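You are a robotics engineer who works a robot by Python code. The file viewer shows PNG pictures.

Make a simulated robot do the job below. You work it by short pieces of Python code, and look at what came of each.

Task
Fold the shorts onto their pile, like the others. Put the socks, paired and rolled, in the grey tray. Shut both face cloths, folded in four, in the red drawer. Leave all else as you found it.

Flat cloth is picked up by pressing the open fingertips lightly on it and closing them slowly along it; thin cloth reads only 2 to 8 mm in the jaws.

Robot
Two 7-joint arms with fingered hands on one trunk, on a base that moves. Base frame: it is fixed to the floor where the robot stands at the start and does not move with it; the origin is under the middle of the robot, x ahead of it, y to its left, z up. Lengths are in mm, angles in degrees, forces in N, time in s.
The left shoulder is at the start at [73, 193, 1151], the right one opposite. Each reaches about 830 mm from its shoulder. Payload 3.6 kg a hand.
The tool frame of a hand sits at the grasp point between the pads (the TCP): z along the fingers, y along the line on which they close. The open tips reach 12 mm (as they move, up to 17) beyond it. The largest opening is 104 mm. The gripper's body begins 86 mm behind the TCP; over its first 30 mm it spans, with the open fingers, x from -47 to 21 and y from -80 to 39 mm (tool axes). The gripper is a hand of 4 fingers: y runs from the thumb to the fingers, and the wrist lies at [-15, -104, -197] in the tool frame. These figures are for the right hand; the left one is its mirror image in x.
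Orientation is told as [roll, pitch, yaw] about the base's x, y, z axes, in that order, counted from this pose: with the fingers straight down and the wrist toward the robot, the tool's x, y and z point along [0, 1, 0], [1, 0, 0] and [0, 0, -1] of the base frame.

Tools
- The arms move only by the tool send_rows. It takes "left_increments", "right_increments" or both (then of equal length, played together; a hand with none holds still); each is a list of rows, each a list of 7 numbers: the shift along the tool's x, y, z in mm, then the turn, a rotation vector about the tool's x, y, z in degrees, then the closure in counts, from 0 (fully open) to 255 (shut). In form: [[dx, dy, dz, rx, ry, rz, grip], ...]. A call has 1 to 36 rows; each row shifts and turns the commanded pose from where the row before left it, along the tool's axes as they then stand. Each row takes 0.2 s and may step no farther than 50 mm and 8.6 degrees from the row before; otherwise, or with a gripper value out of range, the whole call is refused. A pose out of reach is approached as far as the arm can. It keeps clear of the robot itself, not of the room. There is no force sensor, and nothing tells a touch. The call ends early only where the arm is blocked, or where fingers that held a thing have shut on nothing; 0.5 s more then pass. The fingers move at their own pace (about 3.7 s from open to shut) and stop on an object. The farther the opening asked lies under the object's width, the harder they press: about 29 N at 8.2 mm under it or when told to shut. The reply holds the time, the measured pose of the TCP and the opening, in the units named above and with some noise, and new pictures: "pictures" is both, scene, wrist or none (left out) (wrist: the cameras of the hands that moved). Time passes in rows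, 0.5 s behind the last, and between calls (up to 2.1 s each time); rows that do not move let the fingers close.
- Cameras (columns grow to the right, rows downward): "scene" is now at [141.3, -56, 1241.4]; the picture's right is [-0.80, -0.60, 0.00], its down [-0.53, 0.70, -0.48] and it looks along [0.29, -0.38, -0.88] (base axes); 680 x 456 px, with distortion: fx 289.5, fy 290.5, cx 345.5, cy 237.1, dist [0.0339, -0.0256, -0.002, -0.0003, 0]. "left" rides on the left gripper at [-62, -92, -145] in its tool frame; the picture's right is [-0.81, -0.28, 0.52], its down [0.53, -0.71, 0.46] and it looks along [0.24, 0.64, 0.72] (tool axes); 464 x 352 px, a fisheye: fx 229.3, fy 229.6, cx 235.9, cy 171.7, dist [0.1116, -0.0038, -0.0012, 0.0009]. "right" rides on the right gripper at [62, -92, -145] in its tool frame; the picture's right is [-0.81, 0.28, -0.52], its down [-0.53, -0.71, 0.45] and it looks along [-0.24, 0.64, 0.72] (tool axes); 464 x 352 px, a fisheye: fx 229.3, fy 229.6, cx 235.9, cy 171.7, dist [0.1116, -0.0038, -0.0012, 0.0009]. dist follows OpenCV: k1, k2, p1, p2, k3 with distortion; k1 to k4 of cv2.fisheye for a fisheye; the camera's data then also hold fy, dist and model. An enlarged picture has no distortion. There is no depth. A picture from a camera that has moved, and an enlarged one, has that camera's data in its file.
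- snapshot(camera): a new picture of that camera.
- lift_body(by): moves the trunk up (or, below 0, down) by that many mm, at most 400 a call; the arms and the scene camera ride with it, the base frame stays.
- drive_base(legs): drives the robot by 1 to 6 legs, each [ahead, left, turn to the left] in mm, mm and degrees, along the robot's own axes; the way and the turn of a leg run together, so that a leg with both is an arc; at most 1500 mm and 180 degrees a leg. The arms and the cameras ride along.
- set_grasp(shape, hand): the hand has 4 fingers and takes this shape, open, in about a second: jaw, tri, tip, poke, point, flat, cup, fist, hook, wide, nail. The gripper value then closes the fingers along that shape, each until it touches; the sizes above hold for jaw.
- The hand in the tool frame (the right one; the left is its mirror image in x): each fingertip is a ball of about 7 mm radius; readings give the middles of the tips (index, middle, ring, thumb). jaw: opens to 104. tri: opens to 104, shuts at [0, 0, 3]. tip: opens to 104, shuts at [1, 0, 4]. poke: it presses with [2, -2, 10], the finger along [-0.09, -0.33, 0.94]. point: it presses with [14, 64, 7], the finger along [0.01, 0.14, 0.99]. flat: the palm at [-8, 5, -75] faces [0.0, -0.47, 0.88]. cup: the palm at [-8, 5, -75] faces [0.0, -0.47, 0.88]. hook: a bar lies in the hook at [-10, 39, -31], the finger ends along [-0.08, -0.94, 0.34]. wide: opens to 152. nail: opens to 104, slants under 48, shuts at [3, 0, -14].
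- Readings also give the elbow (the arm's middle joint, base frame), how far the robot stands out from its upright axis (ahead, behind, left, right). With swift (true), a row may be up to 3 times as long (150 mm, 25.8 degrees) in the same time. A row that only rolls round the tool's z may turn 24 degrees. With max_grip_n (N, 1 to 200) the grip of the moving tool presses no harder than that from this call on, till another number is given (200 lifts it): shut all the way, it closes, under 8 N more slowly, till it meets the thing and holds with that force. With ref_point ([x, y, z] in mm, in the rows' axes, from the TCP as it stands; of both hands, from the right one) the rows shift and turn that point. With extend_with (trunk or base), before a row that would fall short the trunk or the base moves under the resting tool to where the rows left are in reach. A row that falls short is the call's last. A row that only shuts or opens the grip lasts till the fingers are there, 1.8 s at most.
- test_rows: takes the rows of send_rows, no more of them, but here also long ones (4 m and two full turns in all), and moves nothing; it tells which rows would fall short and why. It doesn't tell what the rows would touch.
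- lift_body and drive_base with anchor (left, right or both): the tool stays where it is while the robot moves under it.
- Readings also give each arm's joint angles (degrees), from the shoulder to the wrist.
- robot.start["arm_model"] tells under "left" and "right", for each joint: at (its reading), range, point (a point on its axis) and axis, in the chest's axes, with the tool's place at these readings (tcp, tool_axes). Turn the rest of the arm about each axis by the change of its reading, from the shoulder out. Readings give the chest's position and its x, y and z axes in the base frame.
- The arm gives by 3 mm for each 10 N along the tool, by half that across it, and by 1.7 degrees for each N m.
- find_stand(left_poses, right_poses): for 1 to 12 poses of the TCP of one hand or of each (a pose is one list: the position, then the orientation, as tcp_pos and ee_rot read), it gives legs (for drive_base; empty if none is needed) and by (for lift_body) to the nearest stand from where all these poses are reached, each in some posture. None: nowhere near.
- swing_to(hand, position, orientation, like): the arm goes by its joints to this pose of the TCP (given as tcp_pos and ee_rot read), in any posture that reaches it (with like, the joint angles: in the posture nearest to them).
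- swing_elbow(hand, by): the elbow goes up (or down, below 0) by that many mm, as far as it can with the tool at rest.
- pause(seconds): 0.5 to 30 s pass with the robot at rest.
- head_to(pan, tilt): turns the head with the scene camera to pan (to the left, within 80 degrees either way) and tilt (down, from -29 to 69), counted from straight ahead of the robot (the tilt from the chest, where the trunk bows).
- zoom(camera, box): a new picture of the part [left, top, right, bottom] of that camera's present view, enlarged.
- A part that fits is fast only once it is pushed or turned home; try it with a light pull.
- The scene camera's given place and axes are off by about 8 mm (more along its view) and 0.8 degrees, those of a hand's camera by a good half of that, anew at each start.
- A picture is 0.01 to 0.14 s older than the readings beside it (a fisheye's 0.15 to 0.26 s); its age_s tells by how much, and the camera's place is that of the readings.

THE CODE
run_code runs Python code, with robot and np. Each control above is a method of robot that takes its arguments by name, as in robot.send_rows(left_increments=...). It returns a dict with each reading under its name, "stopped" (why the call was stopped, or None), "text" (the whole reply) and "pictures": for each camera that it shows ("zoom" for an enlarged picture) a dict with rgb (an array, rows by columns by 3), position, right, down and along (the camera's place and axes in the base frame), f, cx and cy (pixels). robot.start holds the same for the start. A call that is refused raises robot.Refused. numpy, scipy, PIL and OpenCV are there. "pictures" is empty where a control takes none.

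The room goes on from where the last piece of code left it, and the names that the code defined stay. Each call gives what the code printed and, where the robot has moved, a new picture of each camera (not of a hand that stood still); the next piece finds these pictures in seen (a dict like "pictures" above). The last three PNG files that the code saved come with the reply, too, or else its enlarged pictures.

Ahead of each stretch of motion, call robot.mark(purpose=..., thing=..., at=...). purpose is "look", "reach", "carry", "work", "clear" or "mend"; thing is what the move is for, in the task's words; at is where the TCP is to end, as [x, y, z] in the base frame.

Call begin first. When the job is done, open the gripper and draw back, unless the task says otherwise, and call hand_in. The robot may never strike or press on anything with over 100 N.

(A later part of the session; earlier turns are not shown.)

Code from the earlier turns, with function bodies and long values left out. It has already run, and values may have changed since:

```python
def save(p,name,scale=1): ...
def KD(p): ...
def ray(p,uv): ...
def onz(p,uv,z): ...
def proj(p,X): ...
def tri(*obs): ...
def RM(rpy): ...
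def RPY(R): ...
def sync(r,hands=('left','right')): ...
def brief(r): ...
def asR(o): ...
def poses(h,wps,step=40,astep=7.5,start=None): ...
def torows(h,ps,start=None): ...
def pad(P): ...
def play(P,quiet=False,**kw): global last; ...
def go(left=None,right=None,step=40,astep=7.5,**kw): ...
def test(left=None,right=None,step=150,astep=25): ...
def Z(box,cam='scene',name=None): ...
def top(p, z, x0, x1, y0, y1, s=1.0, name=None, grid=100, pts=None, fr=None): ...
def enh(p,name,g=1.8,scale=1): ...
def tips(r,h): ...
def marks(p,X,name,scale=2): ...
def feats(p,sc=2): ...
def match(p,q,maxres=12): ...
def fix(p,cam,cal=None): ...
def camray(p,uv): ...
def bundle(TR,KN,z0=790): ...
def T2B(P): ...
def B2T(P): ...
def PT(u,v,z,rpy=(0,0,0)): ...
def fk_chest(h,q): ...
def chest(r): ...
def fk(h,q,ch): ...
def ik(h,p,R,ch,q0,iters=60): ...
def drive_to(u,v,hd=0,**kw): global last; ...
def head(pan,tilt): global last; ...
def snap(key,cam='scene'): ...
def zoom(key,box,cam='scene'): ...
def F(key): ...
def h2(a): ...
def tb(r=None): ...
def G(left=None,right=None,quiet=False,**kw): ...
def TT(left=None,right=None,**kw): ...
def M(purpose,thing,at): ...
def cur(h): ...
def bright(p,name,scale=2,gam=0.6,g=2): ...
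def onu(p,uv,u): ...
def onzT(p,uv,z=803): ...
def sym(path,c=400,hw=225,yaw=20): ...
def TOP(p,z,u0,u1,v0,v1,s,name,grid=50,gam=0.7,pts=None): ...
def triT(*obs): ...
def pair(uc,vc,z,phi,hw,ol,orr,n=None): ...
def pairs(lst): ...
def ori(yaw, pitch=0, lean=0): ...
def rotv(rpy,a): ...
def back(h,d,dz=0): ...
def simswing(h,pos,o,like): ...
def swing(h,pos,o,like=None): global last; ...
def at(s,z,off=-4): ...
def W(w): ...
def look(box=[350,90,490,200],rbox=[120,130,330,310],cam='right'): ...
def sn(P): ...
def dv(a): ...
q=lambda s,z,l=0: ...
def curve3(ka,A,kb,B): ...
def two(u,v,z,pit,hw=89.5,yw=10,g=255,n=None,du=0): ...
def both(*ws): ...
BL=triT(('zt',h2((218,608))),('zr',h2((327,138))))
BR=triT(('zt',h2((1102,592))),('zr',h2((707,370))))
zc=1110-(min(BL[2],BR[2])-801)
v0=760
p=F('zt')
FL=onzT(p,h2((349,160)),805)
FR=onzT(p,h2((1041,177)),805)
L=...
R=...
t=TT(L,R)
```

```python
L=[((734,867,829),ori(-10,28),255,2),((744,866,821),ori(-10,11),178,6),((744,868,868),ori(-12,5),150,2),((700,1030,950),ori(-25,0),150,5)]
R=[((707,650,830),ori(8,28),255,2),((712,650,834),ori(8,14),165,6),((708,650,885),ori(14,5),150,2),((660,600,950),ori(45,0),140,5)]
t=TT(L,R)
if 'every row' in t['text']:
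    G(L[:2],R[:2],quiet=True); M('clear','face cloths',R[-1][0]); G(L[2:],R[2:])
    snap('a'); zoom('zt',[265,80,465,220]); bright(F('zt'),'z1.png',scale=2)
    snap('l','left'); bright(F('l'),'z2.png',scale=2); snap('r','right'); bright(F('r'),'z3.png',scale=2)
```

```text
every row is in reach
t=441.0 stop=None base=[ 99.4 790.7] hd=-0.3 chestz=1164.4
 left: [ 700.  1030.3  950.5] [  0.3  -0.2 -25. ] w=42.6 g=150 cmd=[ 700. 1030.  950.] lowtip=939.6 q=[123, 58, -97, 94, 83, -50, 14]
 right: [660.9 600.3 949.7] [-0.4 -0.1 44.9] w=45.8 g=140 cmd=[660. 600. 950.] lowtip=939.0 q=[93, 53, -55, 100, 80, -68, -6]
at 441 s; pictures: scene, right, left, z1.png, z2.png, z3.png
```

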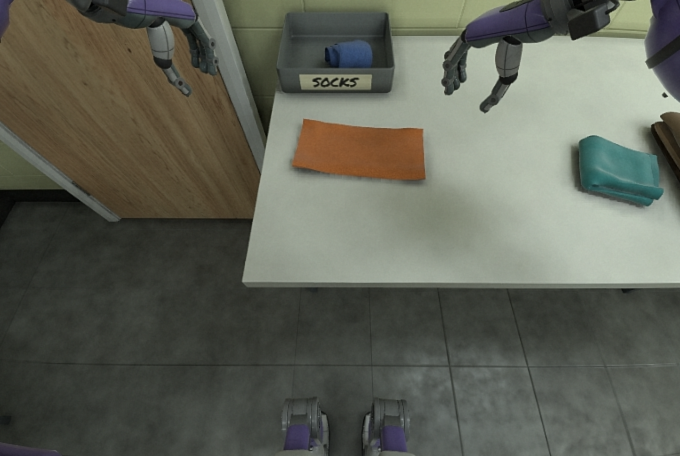

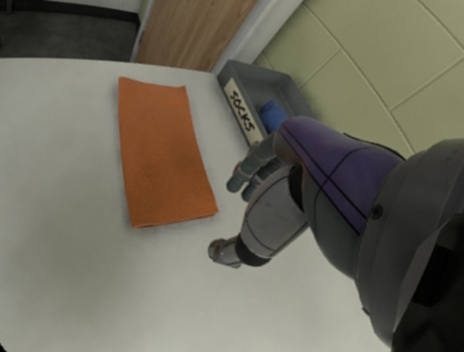

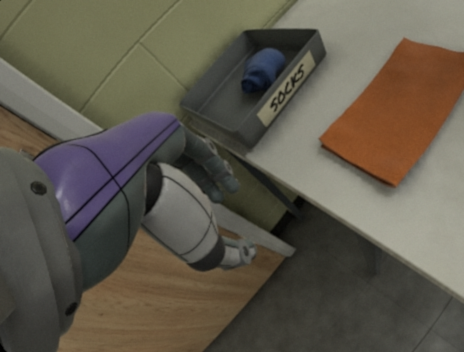

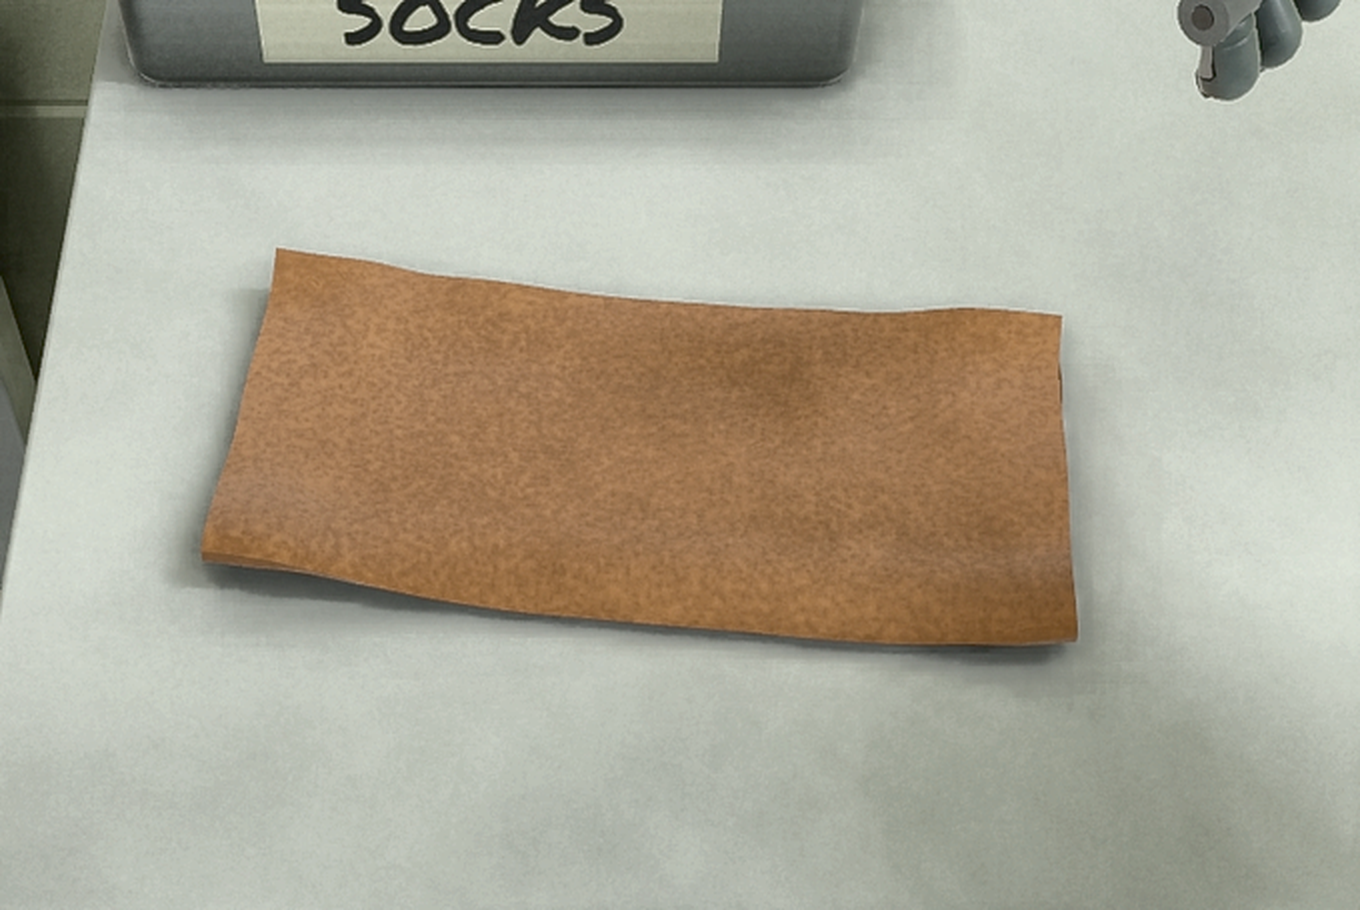

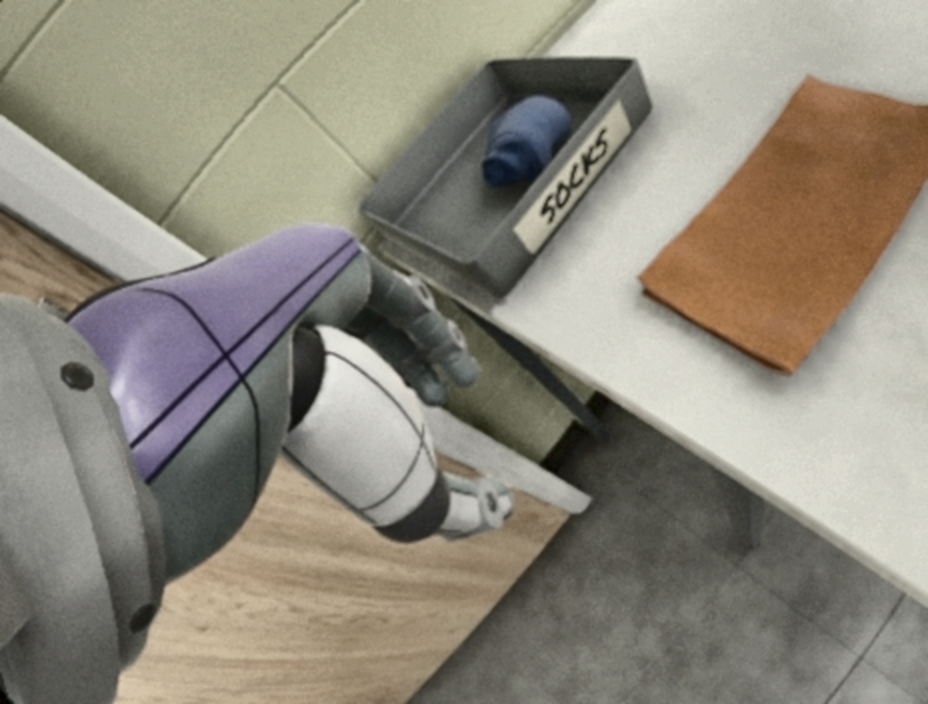

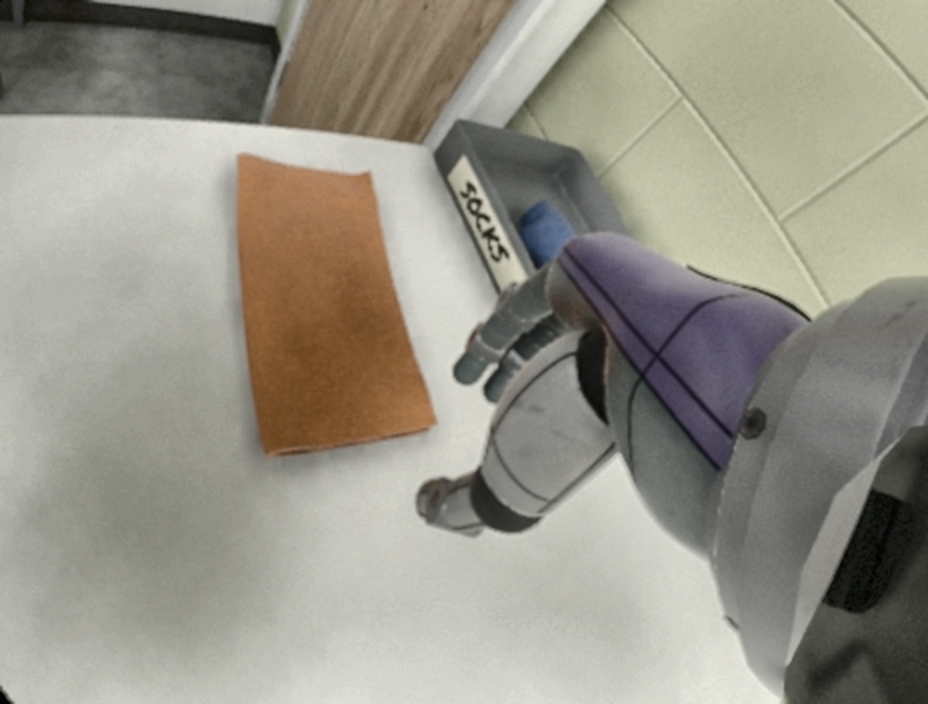

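```python
zoom('zl',[305,120,415,200],'left'); bright(F('zl'),'z1.png',scale=2)
zoom('zr',[120,180,230,250],'right'); bright(F('zr'),'z2.png',scale=2)
Cn={}
for n,obs in dict(FL=[('zt',(277,248)),('l',(639,277)),('r',(369,172))],FR=[('zt',(1062,317)),('l',(808,75)),('r',(436,423))],NL=[('zt',(203,556)),('l',(792,372)),('r',(238,155))],NR=[('zt',(1077,636)),('r',(266,453))]).items():
    print(n,end=' '); Cn[n]=triT(*[(k,h2(uv)) for k,uv in obs])
```

```text
FL [761.1 881.5 819.8] [2.3, 1.3, 1.4]
FR [732.9 632.2 819.1] [2.6, 1.5, 1.4]
NL [638.6 895.4 814.4] [1.7, 1.9, 0.9]
NR [609.5 641.  818. ] [2.0, 2.0]
at 441 s; pictures: z1.png, z2.png
```

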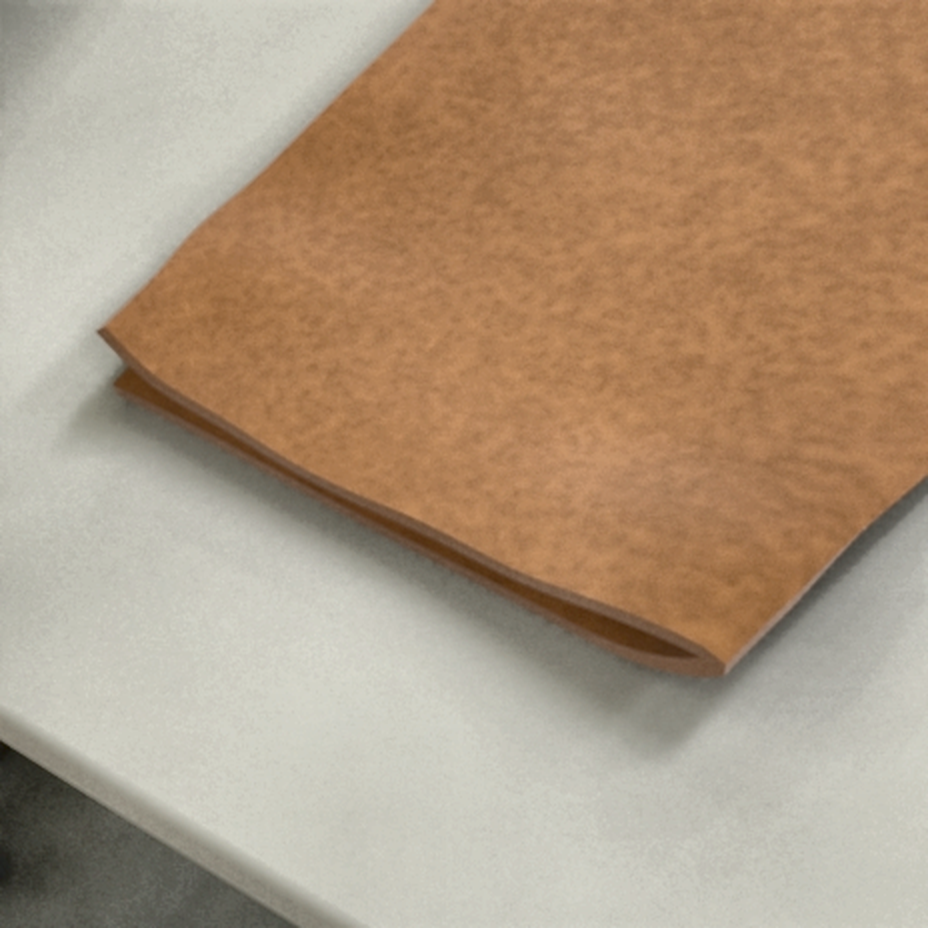

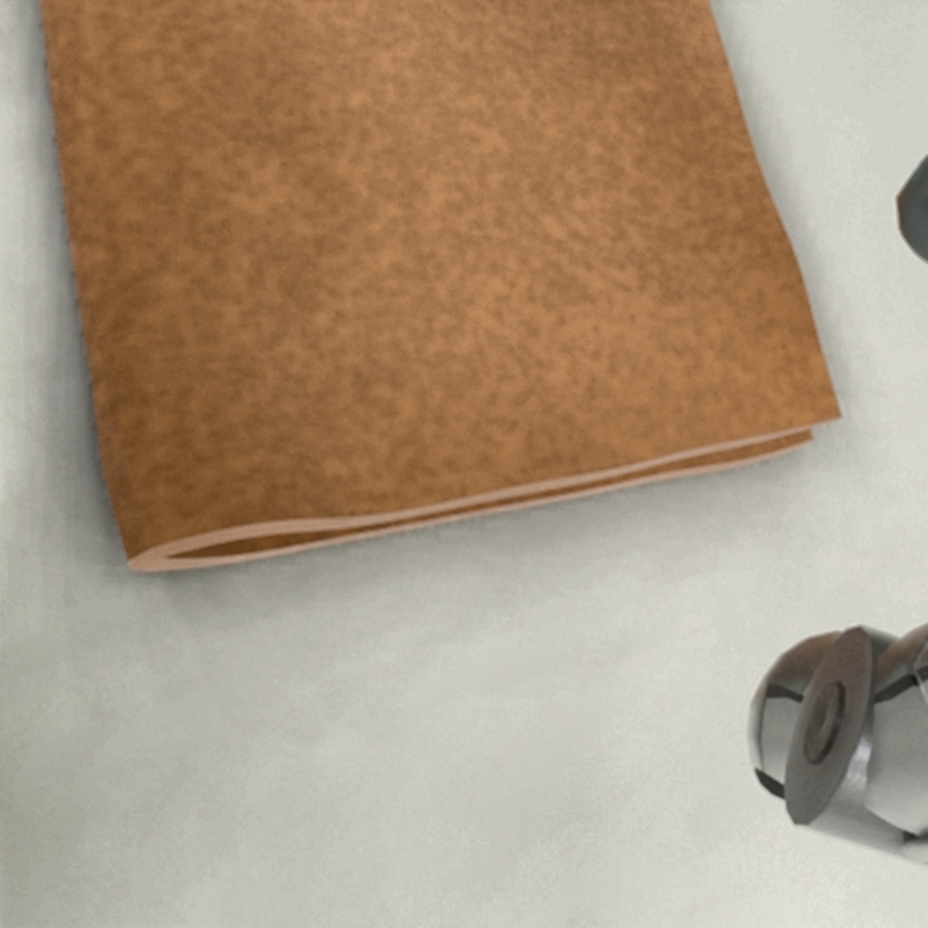

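```python
E=np.array([697,889.]); a=83.5
R1=[((685,800,905),ori(72,3),134,6),((*(E-21*dv(a)),848),ori(a,4.5),134,3),((*(E-21*dv(a)),814),ori(a,4.5),134,2)]
R2=[((*(E-40*dv(a)),813.7),ori(a,6),255,9),(None,None,255,1)]
R3=[((*(E-44*dv(a)),848),ori(a,3),255,2)]
t=TT(right=R1+R2+R3)
if 'every row' in t['text']:
    M('reach','face cloths',R1[-1][0]); G(right=R1,quiet=True); tb()
    M('work','face cloths',(678,700,838)); G(right=R2+R3)
    snap('a'); zoom('zt',[245,80,445,220]); bright(F('zt'),'z1.png',scale=2)
    zoom('zr',[100,130,340,330],'right'); bright(F('zr'),'z2.png',scale=2)
    zoom('zl',[290,40,450,200],'left'); bright(F('zl'),'z3.png',scale=2)
```

```text
every row is in reach
t=443.7 stop=None base=[ 99.5 790.7] hd=-0.3 chestz=1163.0
 left: [ 699.8 1030.5  950.7] [  0.3   0.  -24.8] w=42.6 g=150 cmd=[ 700. 1030.  950.] lowtip=939.7 q=[123, 58, -97, 94, 83, -51, 14]
 right: [694.7 868.5 814.8] [ 0.   4.6 83.4] w=49.6 g=134 cmd=[694.6 868.1 814. ] lowtip=801.7 q=[96, 2, -68, 46, 83, -66, -49]
t=446.6 stop=None base=[ 99.5 790.7] hd=-0.3 chestz=1162.9
 left: [ 700.2 1030.4  950.6] [  0.3   0.  -24.8] w=42.6 g=150 cmd=[ 700. 1030.  950.] lowtip=939.6 q=[123, 58, -97, 94, 83, -51, 14]
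 right: [692.  845.7 847.4] [ 0.1  3.3 83.8] w=0.0 g=255 cmd=[692.  845.3 848. ] lowtip=835.8 q=[97, 8, -65, 56, 83, -69, -46]
at 447 s; pictures: scene, right, z1.png, z2.png, z3.png
```

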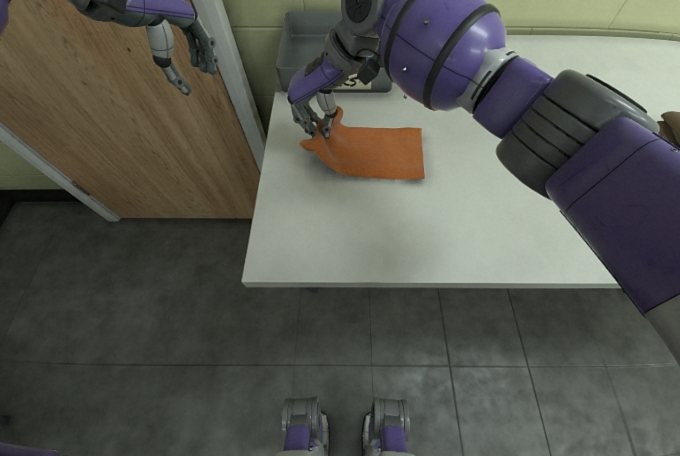

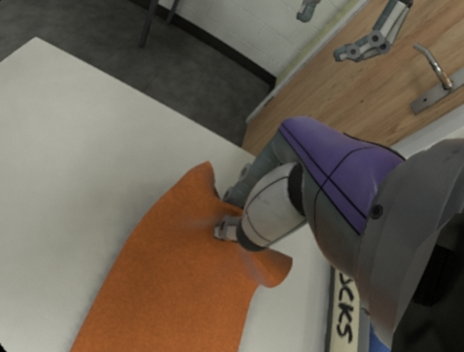

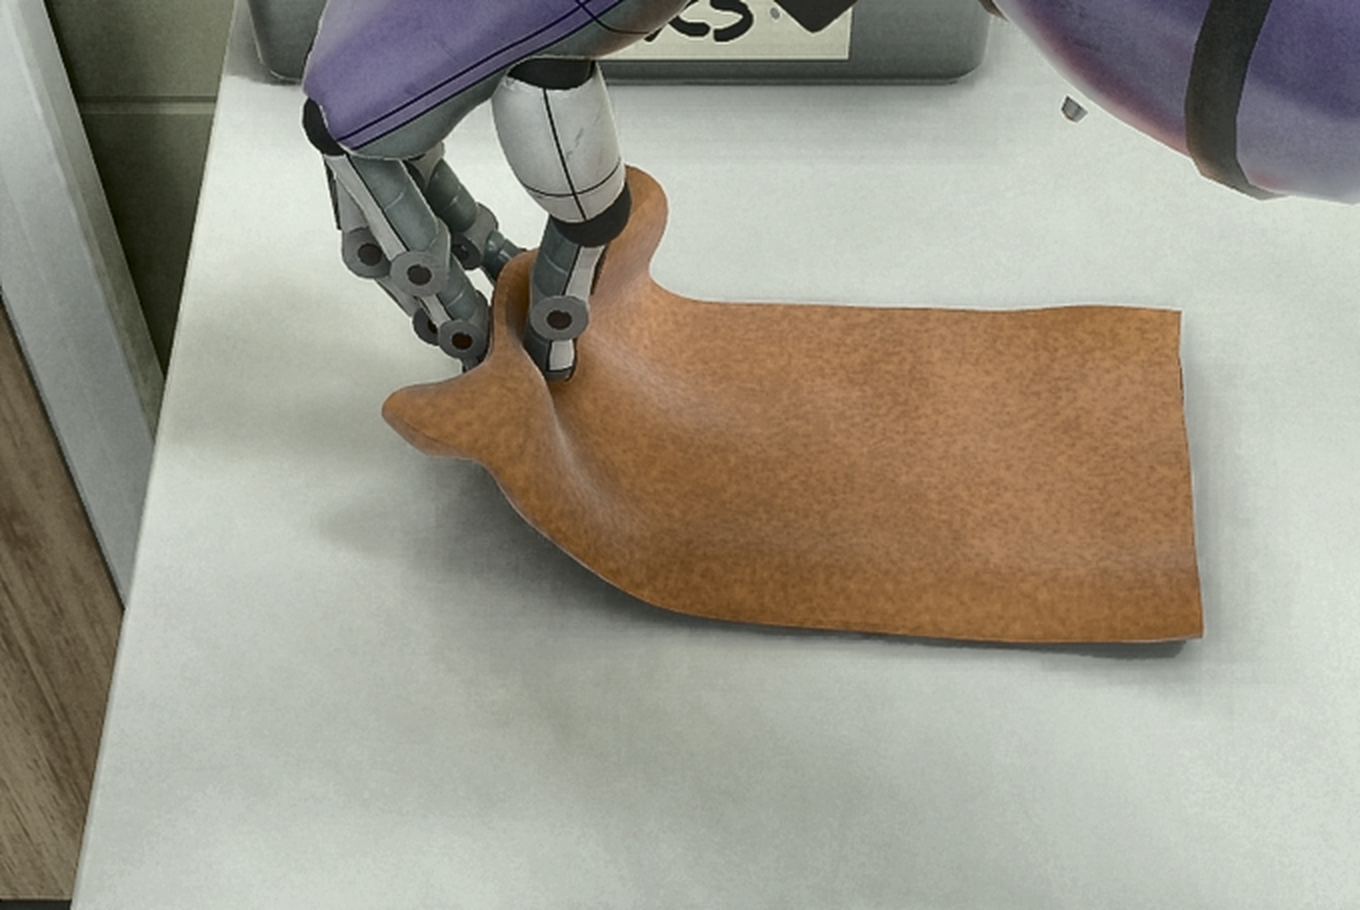

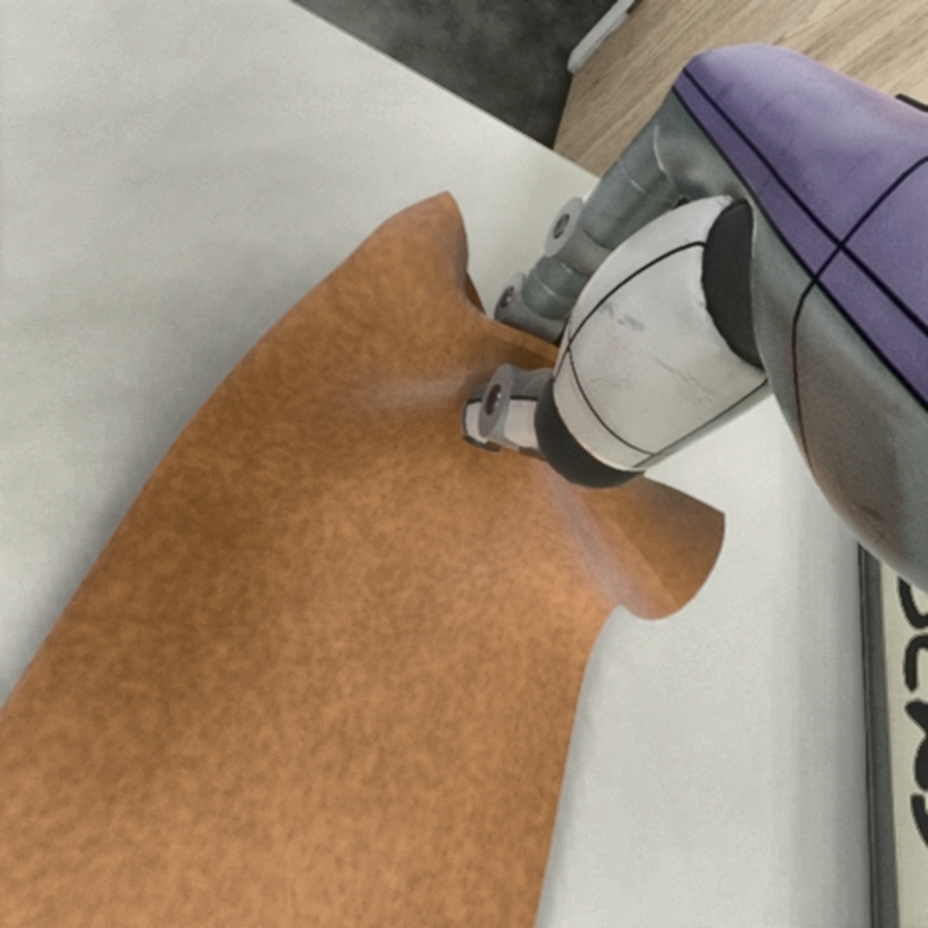

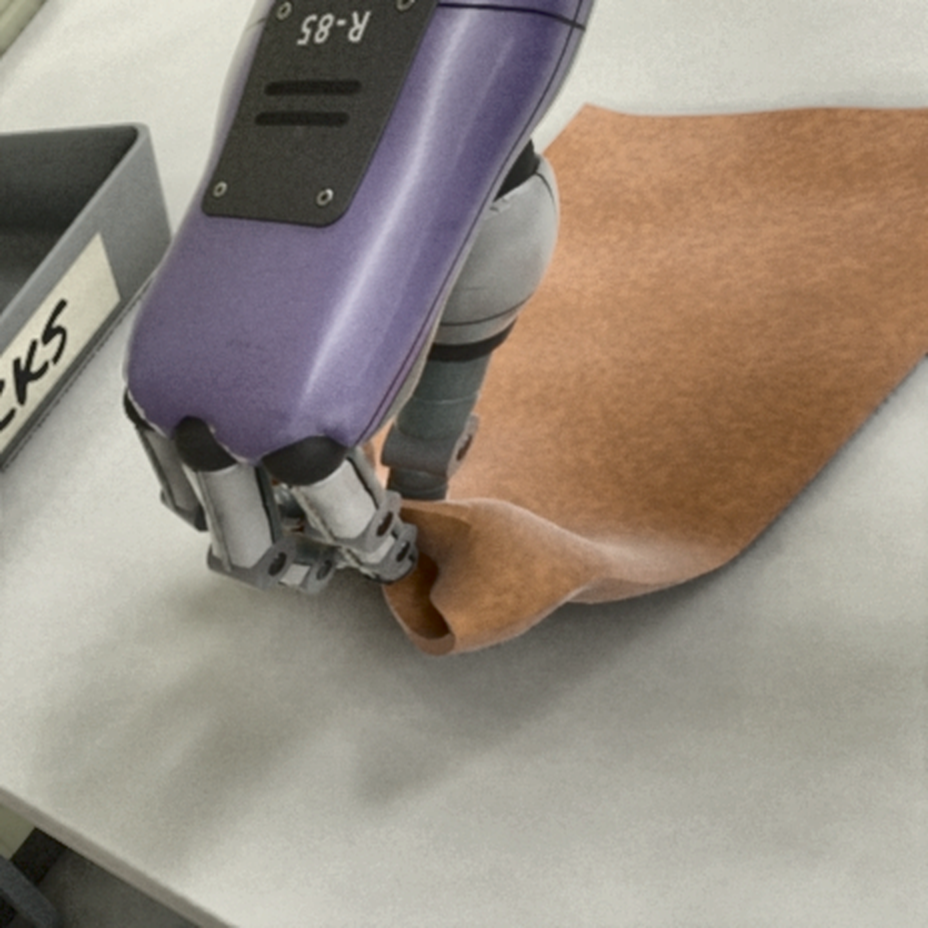

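```python
FRc=onzT(F('zt'),h2((1181,311)),819); NRc=onzT(F('zt'),h2((1203,633)),818); print(FRc,NRc)
Er=(FRc[:2]+NRc[:2])/2+[-3,0]; print(Er)
a=85
R=[((*(Er+178*dv(a)),880),ori(a,-3),255,2),((*(Er+135*dv(a)),890),ori(a,-10),255,3),((*(Er+95*dv(a)),870),ori(a,-17),255,3),((*(Er+65*dv(a)),839),ori(a,-22),255,3)]
t=TT(right=R)
if 'every row' in t['text']:
    G(right=R)
    snap('a'); zoom('zt',[300,85,480,215]); bright(F('zt'),'z1.png',scale=2)
    zoom('zr',[100,130,340,330],'right'); bright(F('zr'),'z2.png',scale=2)
    zoom('zl',[350,10,464,130],'left'); bright(F('zl'),'z3.png',scale=2)
```

```text
[736.  633.2 819. ] [607.9 641.3 818. ]
[669.  637.3]
every row is in reach
t=449.4 stop=None base=[ 99.5 790.7] hd=-0.3 chestz=1162.6
 left: [ 700.1 1030.6  950.5] [  0.3   0.  -24.8] w=42.6 g=150 cmd=[ 700. 1030.  950.] lowtip=939.5 q=[123, 58, -96, 94, 83, -51, 14]
 right: [675.1 702.4 839.1] [ -0.1 -22.   85.2] w=0.0 g=255 cmd=[674.6 702.  839. ] lowtip=824.1 q=[79, 31, -46, 66, 107, -70, -74]
at 451 s; pictures: scene, right, z1.png, z2.png, z3.png
```

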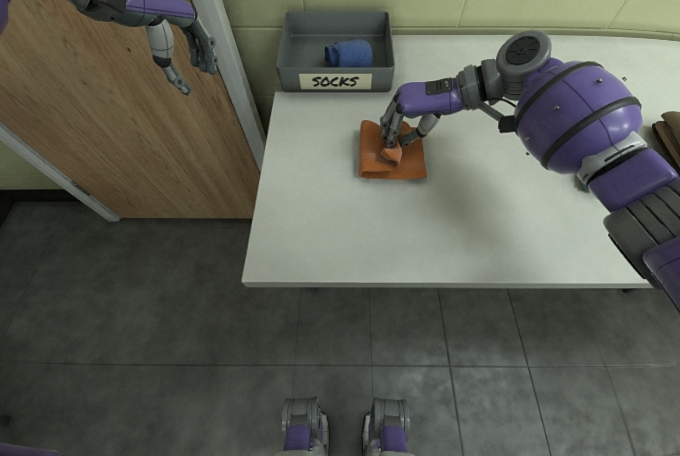

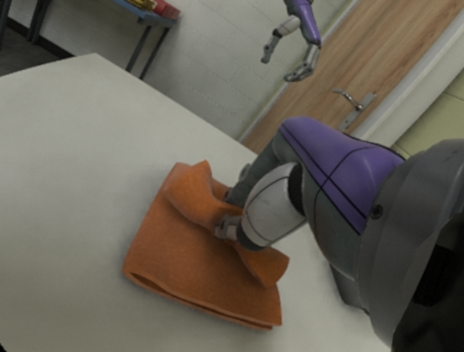

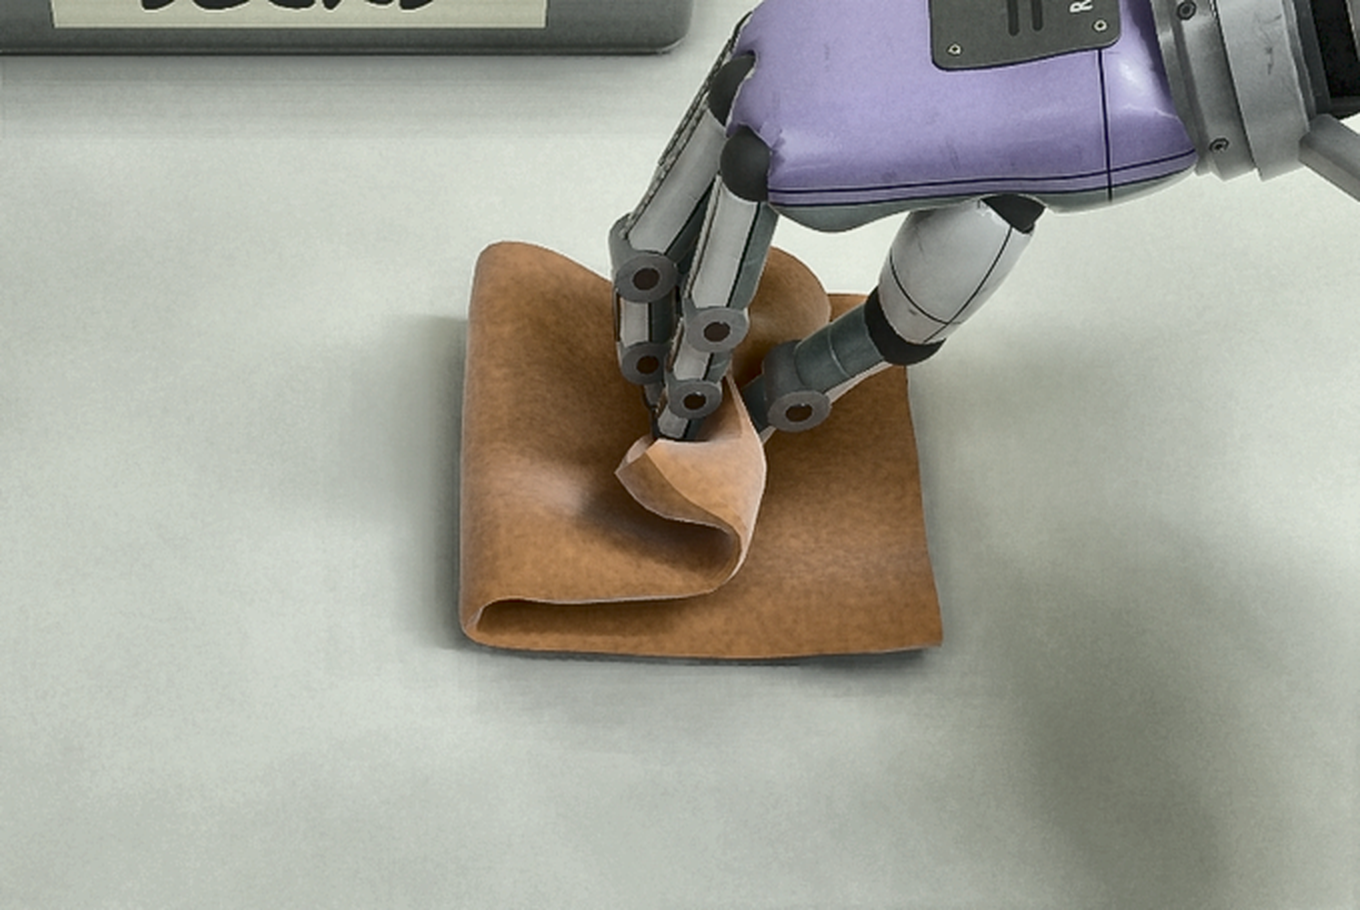

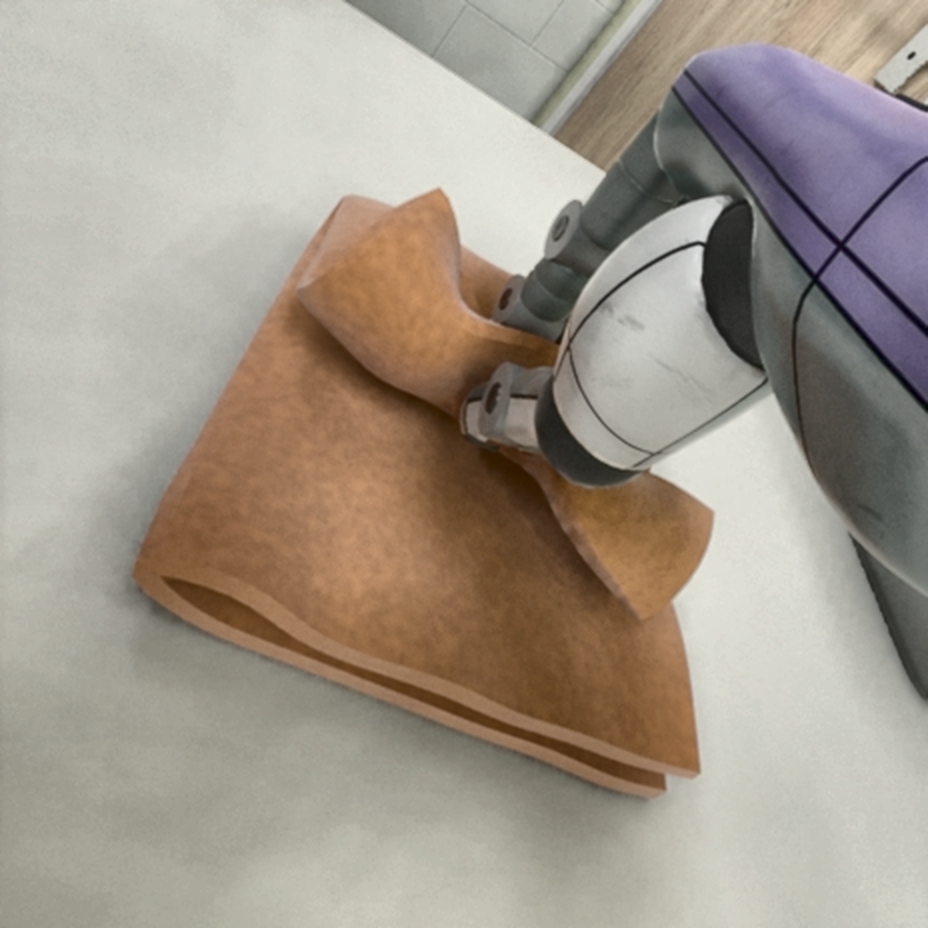

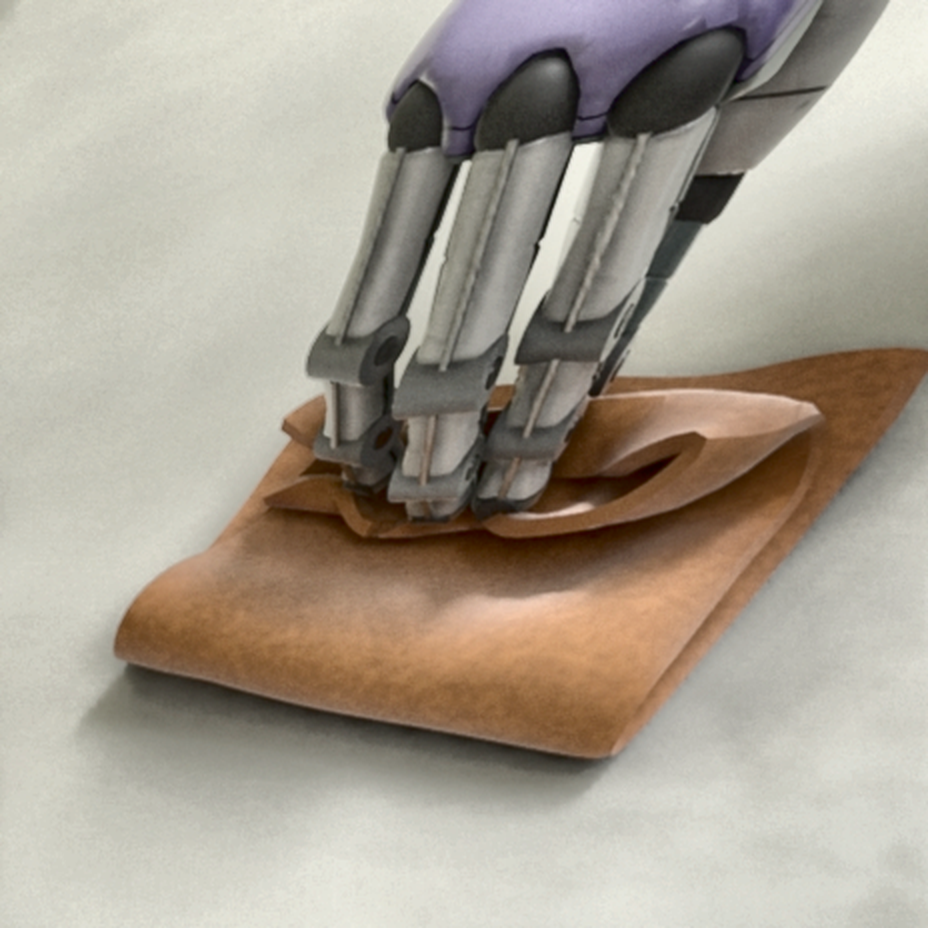

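```python
n1=onzT(F('zt'),h2((463,625)),817); n2=onzT(F('zt'),h2((941,643)),817); print(n1,n2,np.linalg.norm(n1-n2))
d=np.linalg.norm(n1-n2); adv=float(np.clip(2*(d-120),-10,10)); print('advance',adv)
p0=cur('right')[:2]+[-5,0]-adv*dv(85)
R=[((*p0,839),ori(85,-20),255,1),((*(p0-3*dv(85)),852),ori(85,-10),140,6),((*(p0+5*dv(85)),905),ori(80,-5),140,3),((640,560,960),ori(45,-5),140,6)]
t=TT(right=R)
if 'every row' in t['text']:
    G(right=R[:2],quiet=True); M('clear','face cloths',R[-1][0]); G(right=R[2:])
    snap('a'); zoom('zt',[320,95,470,205]); bright(F('zt'),'z1.png',scale=2)
    zoom('zr',[70,110,250,290],'right'); bright(F('zr'),'z2.png',scale=2)
    zoom('zl',[350,10,464,130],'left'); bright(F('zl'),'z3.png',scale=2)
```

```text
[615.2 764.2 817. ] [609.8 637.2 817. ] 127.12577241496207
advance 10.0
every row is in reach
t=456.8 stop=None base=[ 99.4 790.7] hd=-0.3 chestz=1163.0
 left: [ 700.  1030.5  950.4] [  0.3   0.  -24.8] w=42.6 g=150 cmd=[ 700. 1030.  950.] lowtip=939.4 q=[123, 58, -97, 94, 83, -51, 14]
 right: [640.8 560.6 959.7] [-0.3 -5.  45. ] w=47.0 g=140 cmd=[640. 560. 960.] lowtip=947.0 q=[86, 62, -47, 104, 86, -64, -11]
at 457 s; pictures: scene, right, z1.png, z2.png, z3.png
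```

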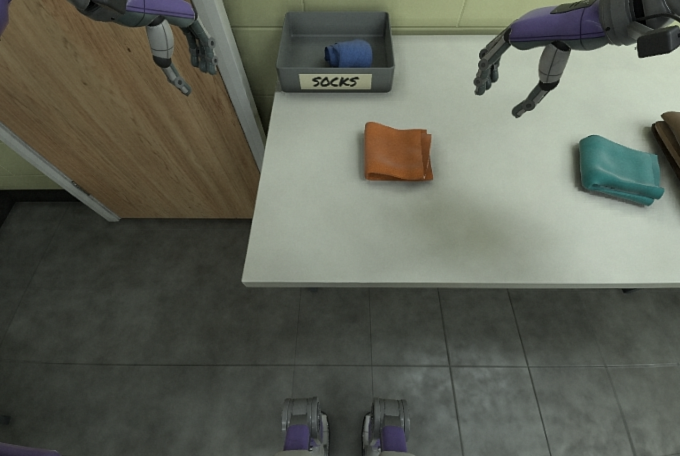

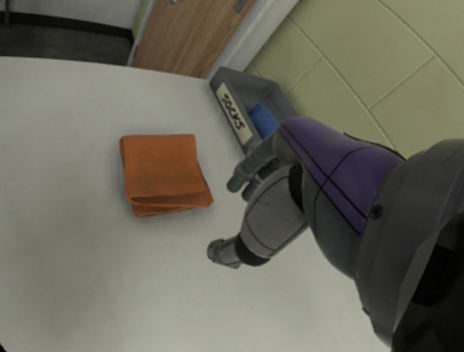

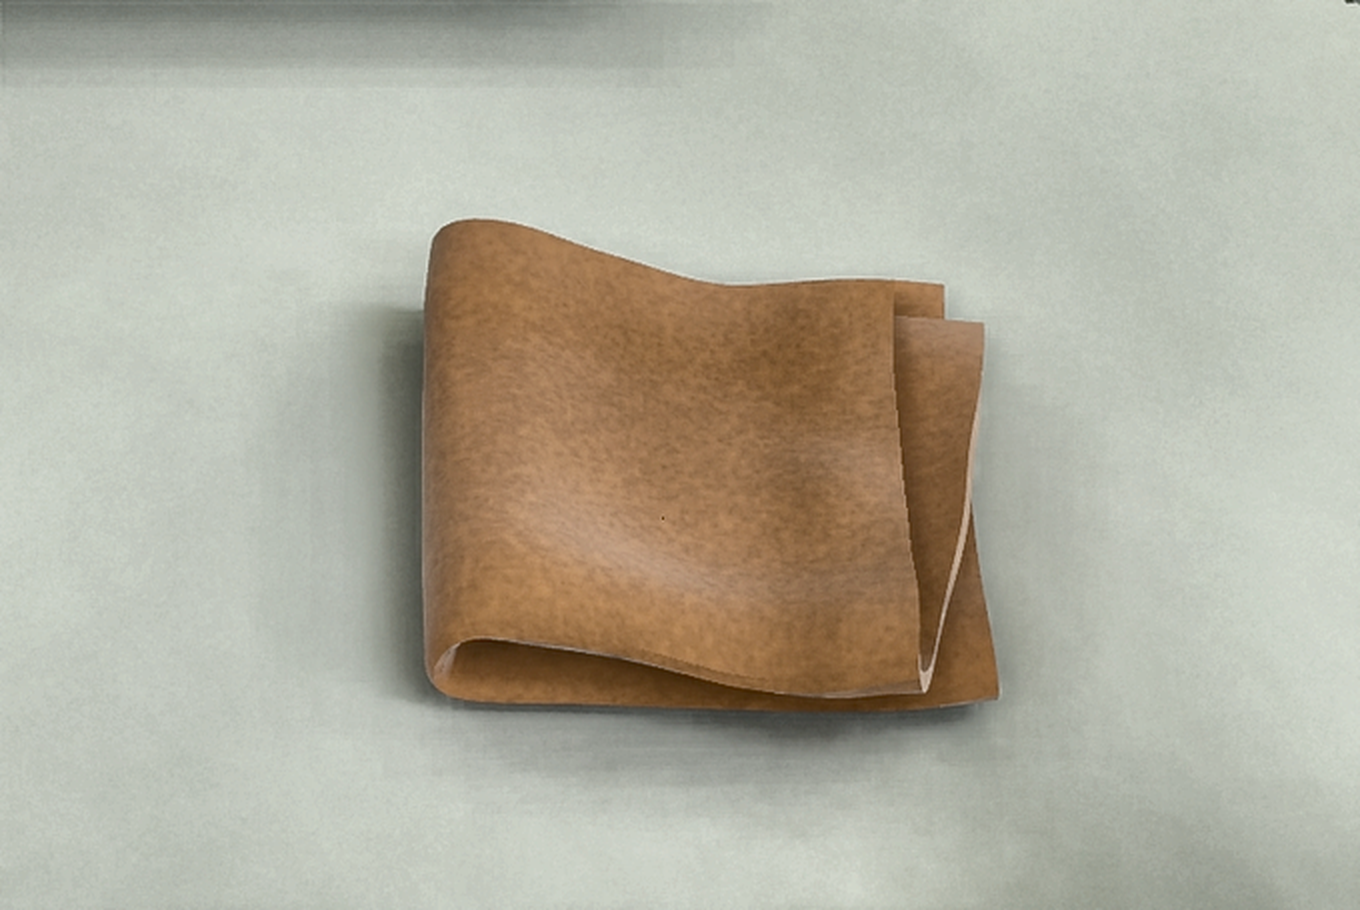

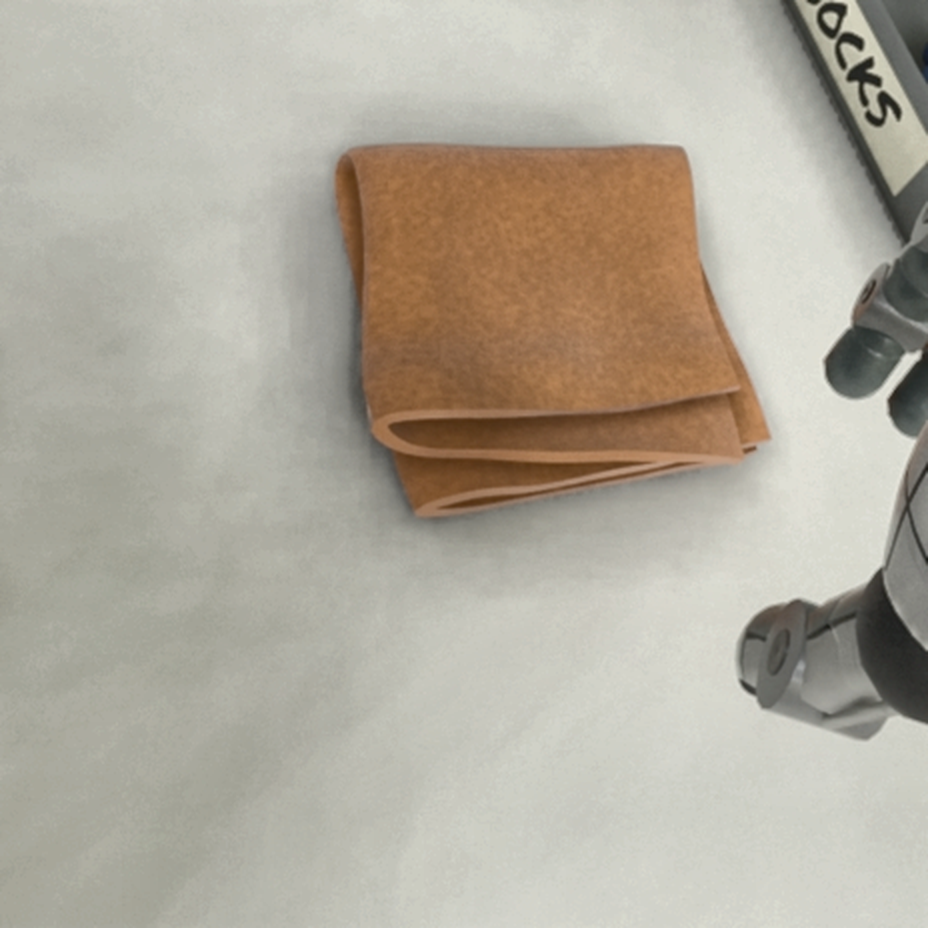

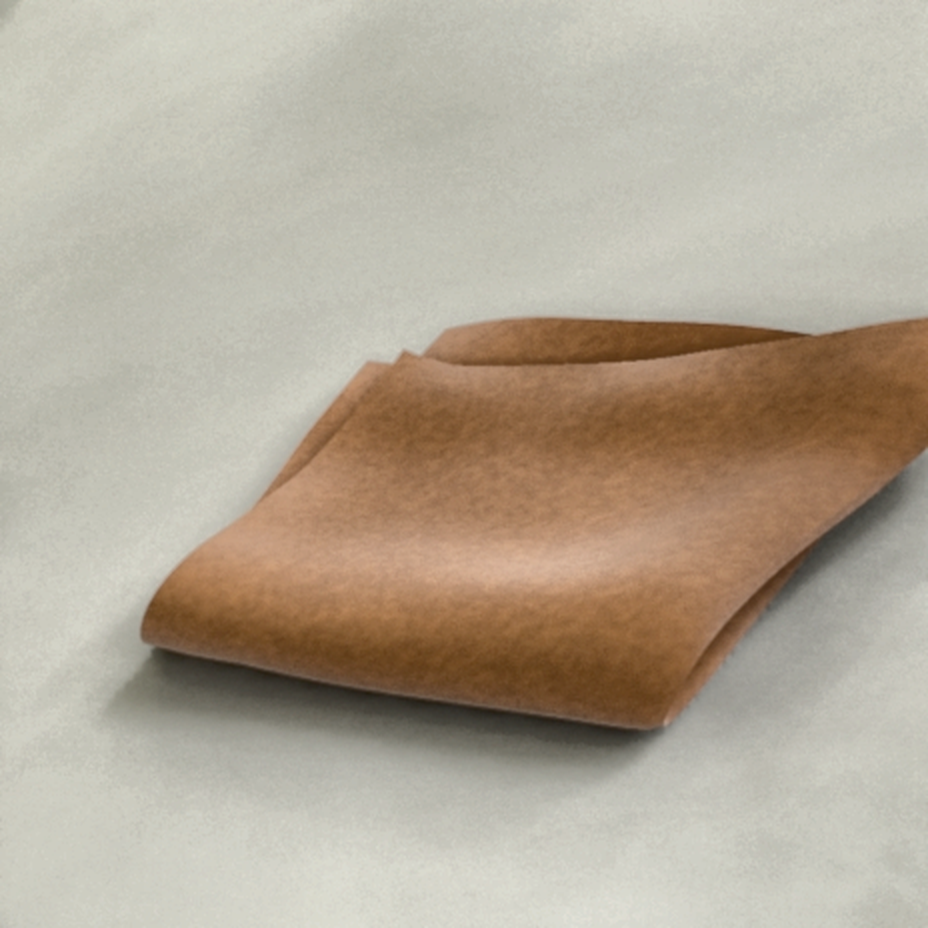

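```python
A=onzT(F('zt'),h2((424,620)),818); B=onzT(F('zt'),h2((427,290)),824); print(A,B)
print(triT(('zt',h2((432,682))),('zl',h2((668,722)))))
E=np.array([672,(A[1]+B[1])/2]); a=-92; print(E)
L1=[((690,870,900),ori(-75,-12),160,7),((*(E+11*dv(a)),860),ori(a,-17),160,3),((*(E+11*dv(a)),819),ori(a,-17),160,3)]
L2=[((*(E+24*dv(a)),817),ori(a,-16),255,7),(None,None,255,1)]
L3=[((*(E+30*dv(a)),870),ori(a,-14),255,3)]
t=TT(L1+L2+L3)
if 'every row' in t['text']:
    M('reach','face cloths',L1[-1][0]); G(L1,quiet=True); tb(); G(L2,quiet=True); tb()
    M('carry','face cloths',(300,-130,640)); G(L3)
    snap('a'); zoom('zt',[280,70,470,210]); bright(F('zt'),'z1.png',scale=2)
    zoom('zr',[70,60,250,260],'right'); bright(F('zr'),'z2.png',scale=2)
    zoom('zl',[150,120,380,340],'left'); bright(F('zl'),'z3.png',scale=2)
```

```text
[625.3 754.3 818. ] [724.1 751.7 824. ]
[613.2 752.7 810.3] [0.5, 0.5]
[613.2 752.7 810.3]
[672. 753.]
every row is in reach
t=459.9 stop=None base=[ 99.5 790.7] hd=-0.3 chestz=1163.5
 left: [671.6 742.2 820.6] [  0.2 -17.  -92.2] w=40.0 g=160 cmd=[671.6 742.  819. ] lowtip=803.6 q=[96, 19, -80, 57, 123, -55, -76]
 right: [640.5 560.5 959.7] [-0.3 -5.  45.1] w=47.0 g=140 cmd=[640. 560. 960.] lowtip=947.0 q=[86, 62, -47, 104, 86, -64, -12]
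t=462.0 stop=None base=[ 99.5 790.7] hd=-0.3 chestz=1163.5
 left: [671.7 728.6 821.7] [  0.4 -16.4 -92.3] w=7.0 g=255 cmd=[671.2 729.  817. ] lowtip=807.5 q=[97, 17, -81, 56, 122, -54, -74]
 right: [640.4 560.3 959.8] [-0.3 -5.  45.1] w=47.0 g=140 cmd=[640. 560. 960.] lowtip=947.1 q=[86, 62, -47, 104, 86, -64, -12]
t=463.1 stop=None base=[ 99.5 790.7] hd=-0.3 chestz=1163.0
 left: [671.3 723.5 870.4] [ -0.2 -13.9 -92.1] w=0.0 g=255 cmd=[671. 723. 870.] lowtip=857.1 q=[103, 18, -83, 62, 121, -55, -65]
 right: [640.7 560.3 959.7] [-0.3 -5.  45.1] w=47.0 g=140 cmd=[640. 560. 960.] lowtip=947.0 q=[86, 62, -47, 104, 86, -64, -12]
at 463 s; pictures: scene, left, z1.png, z2.png, z3.png
```

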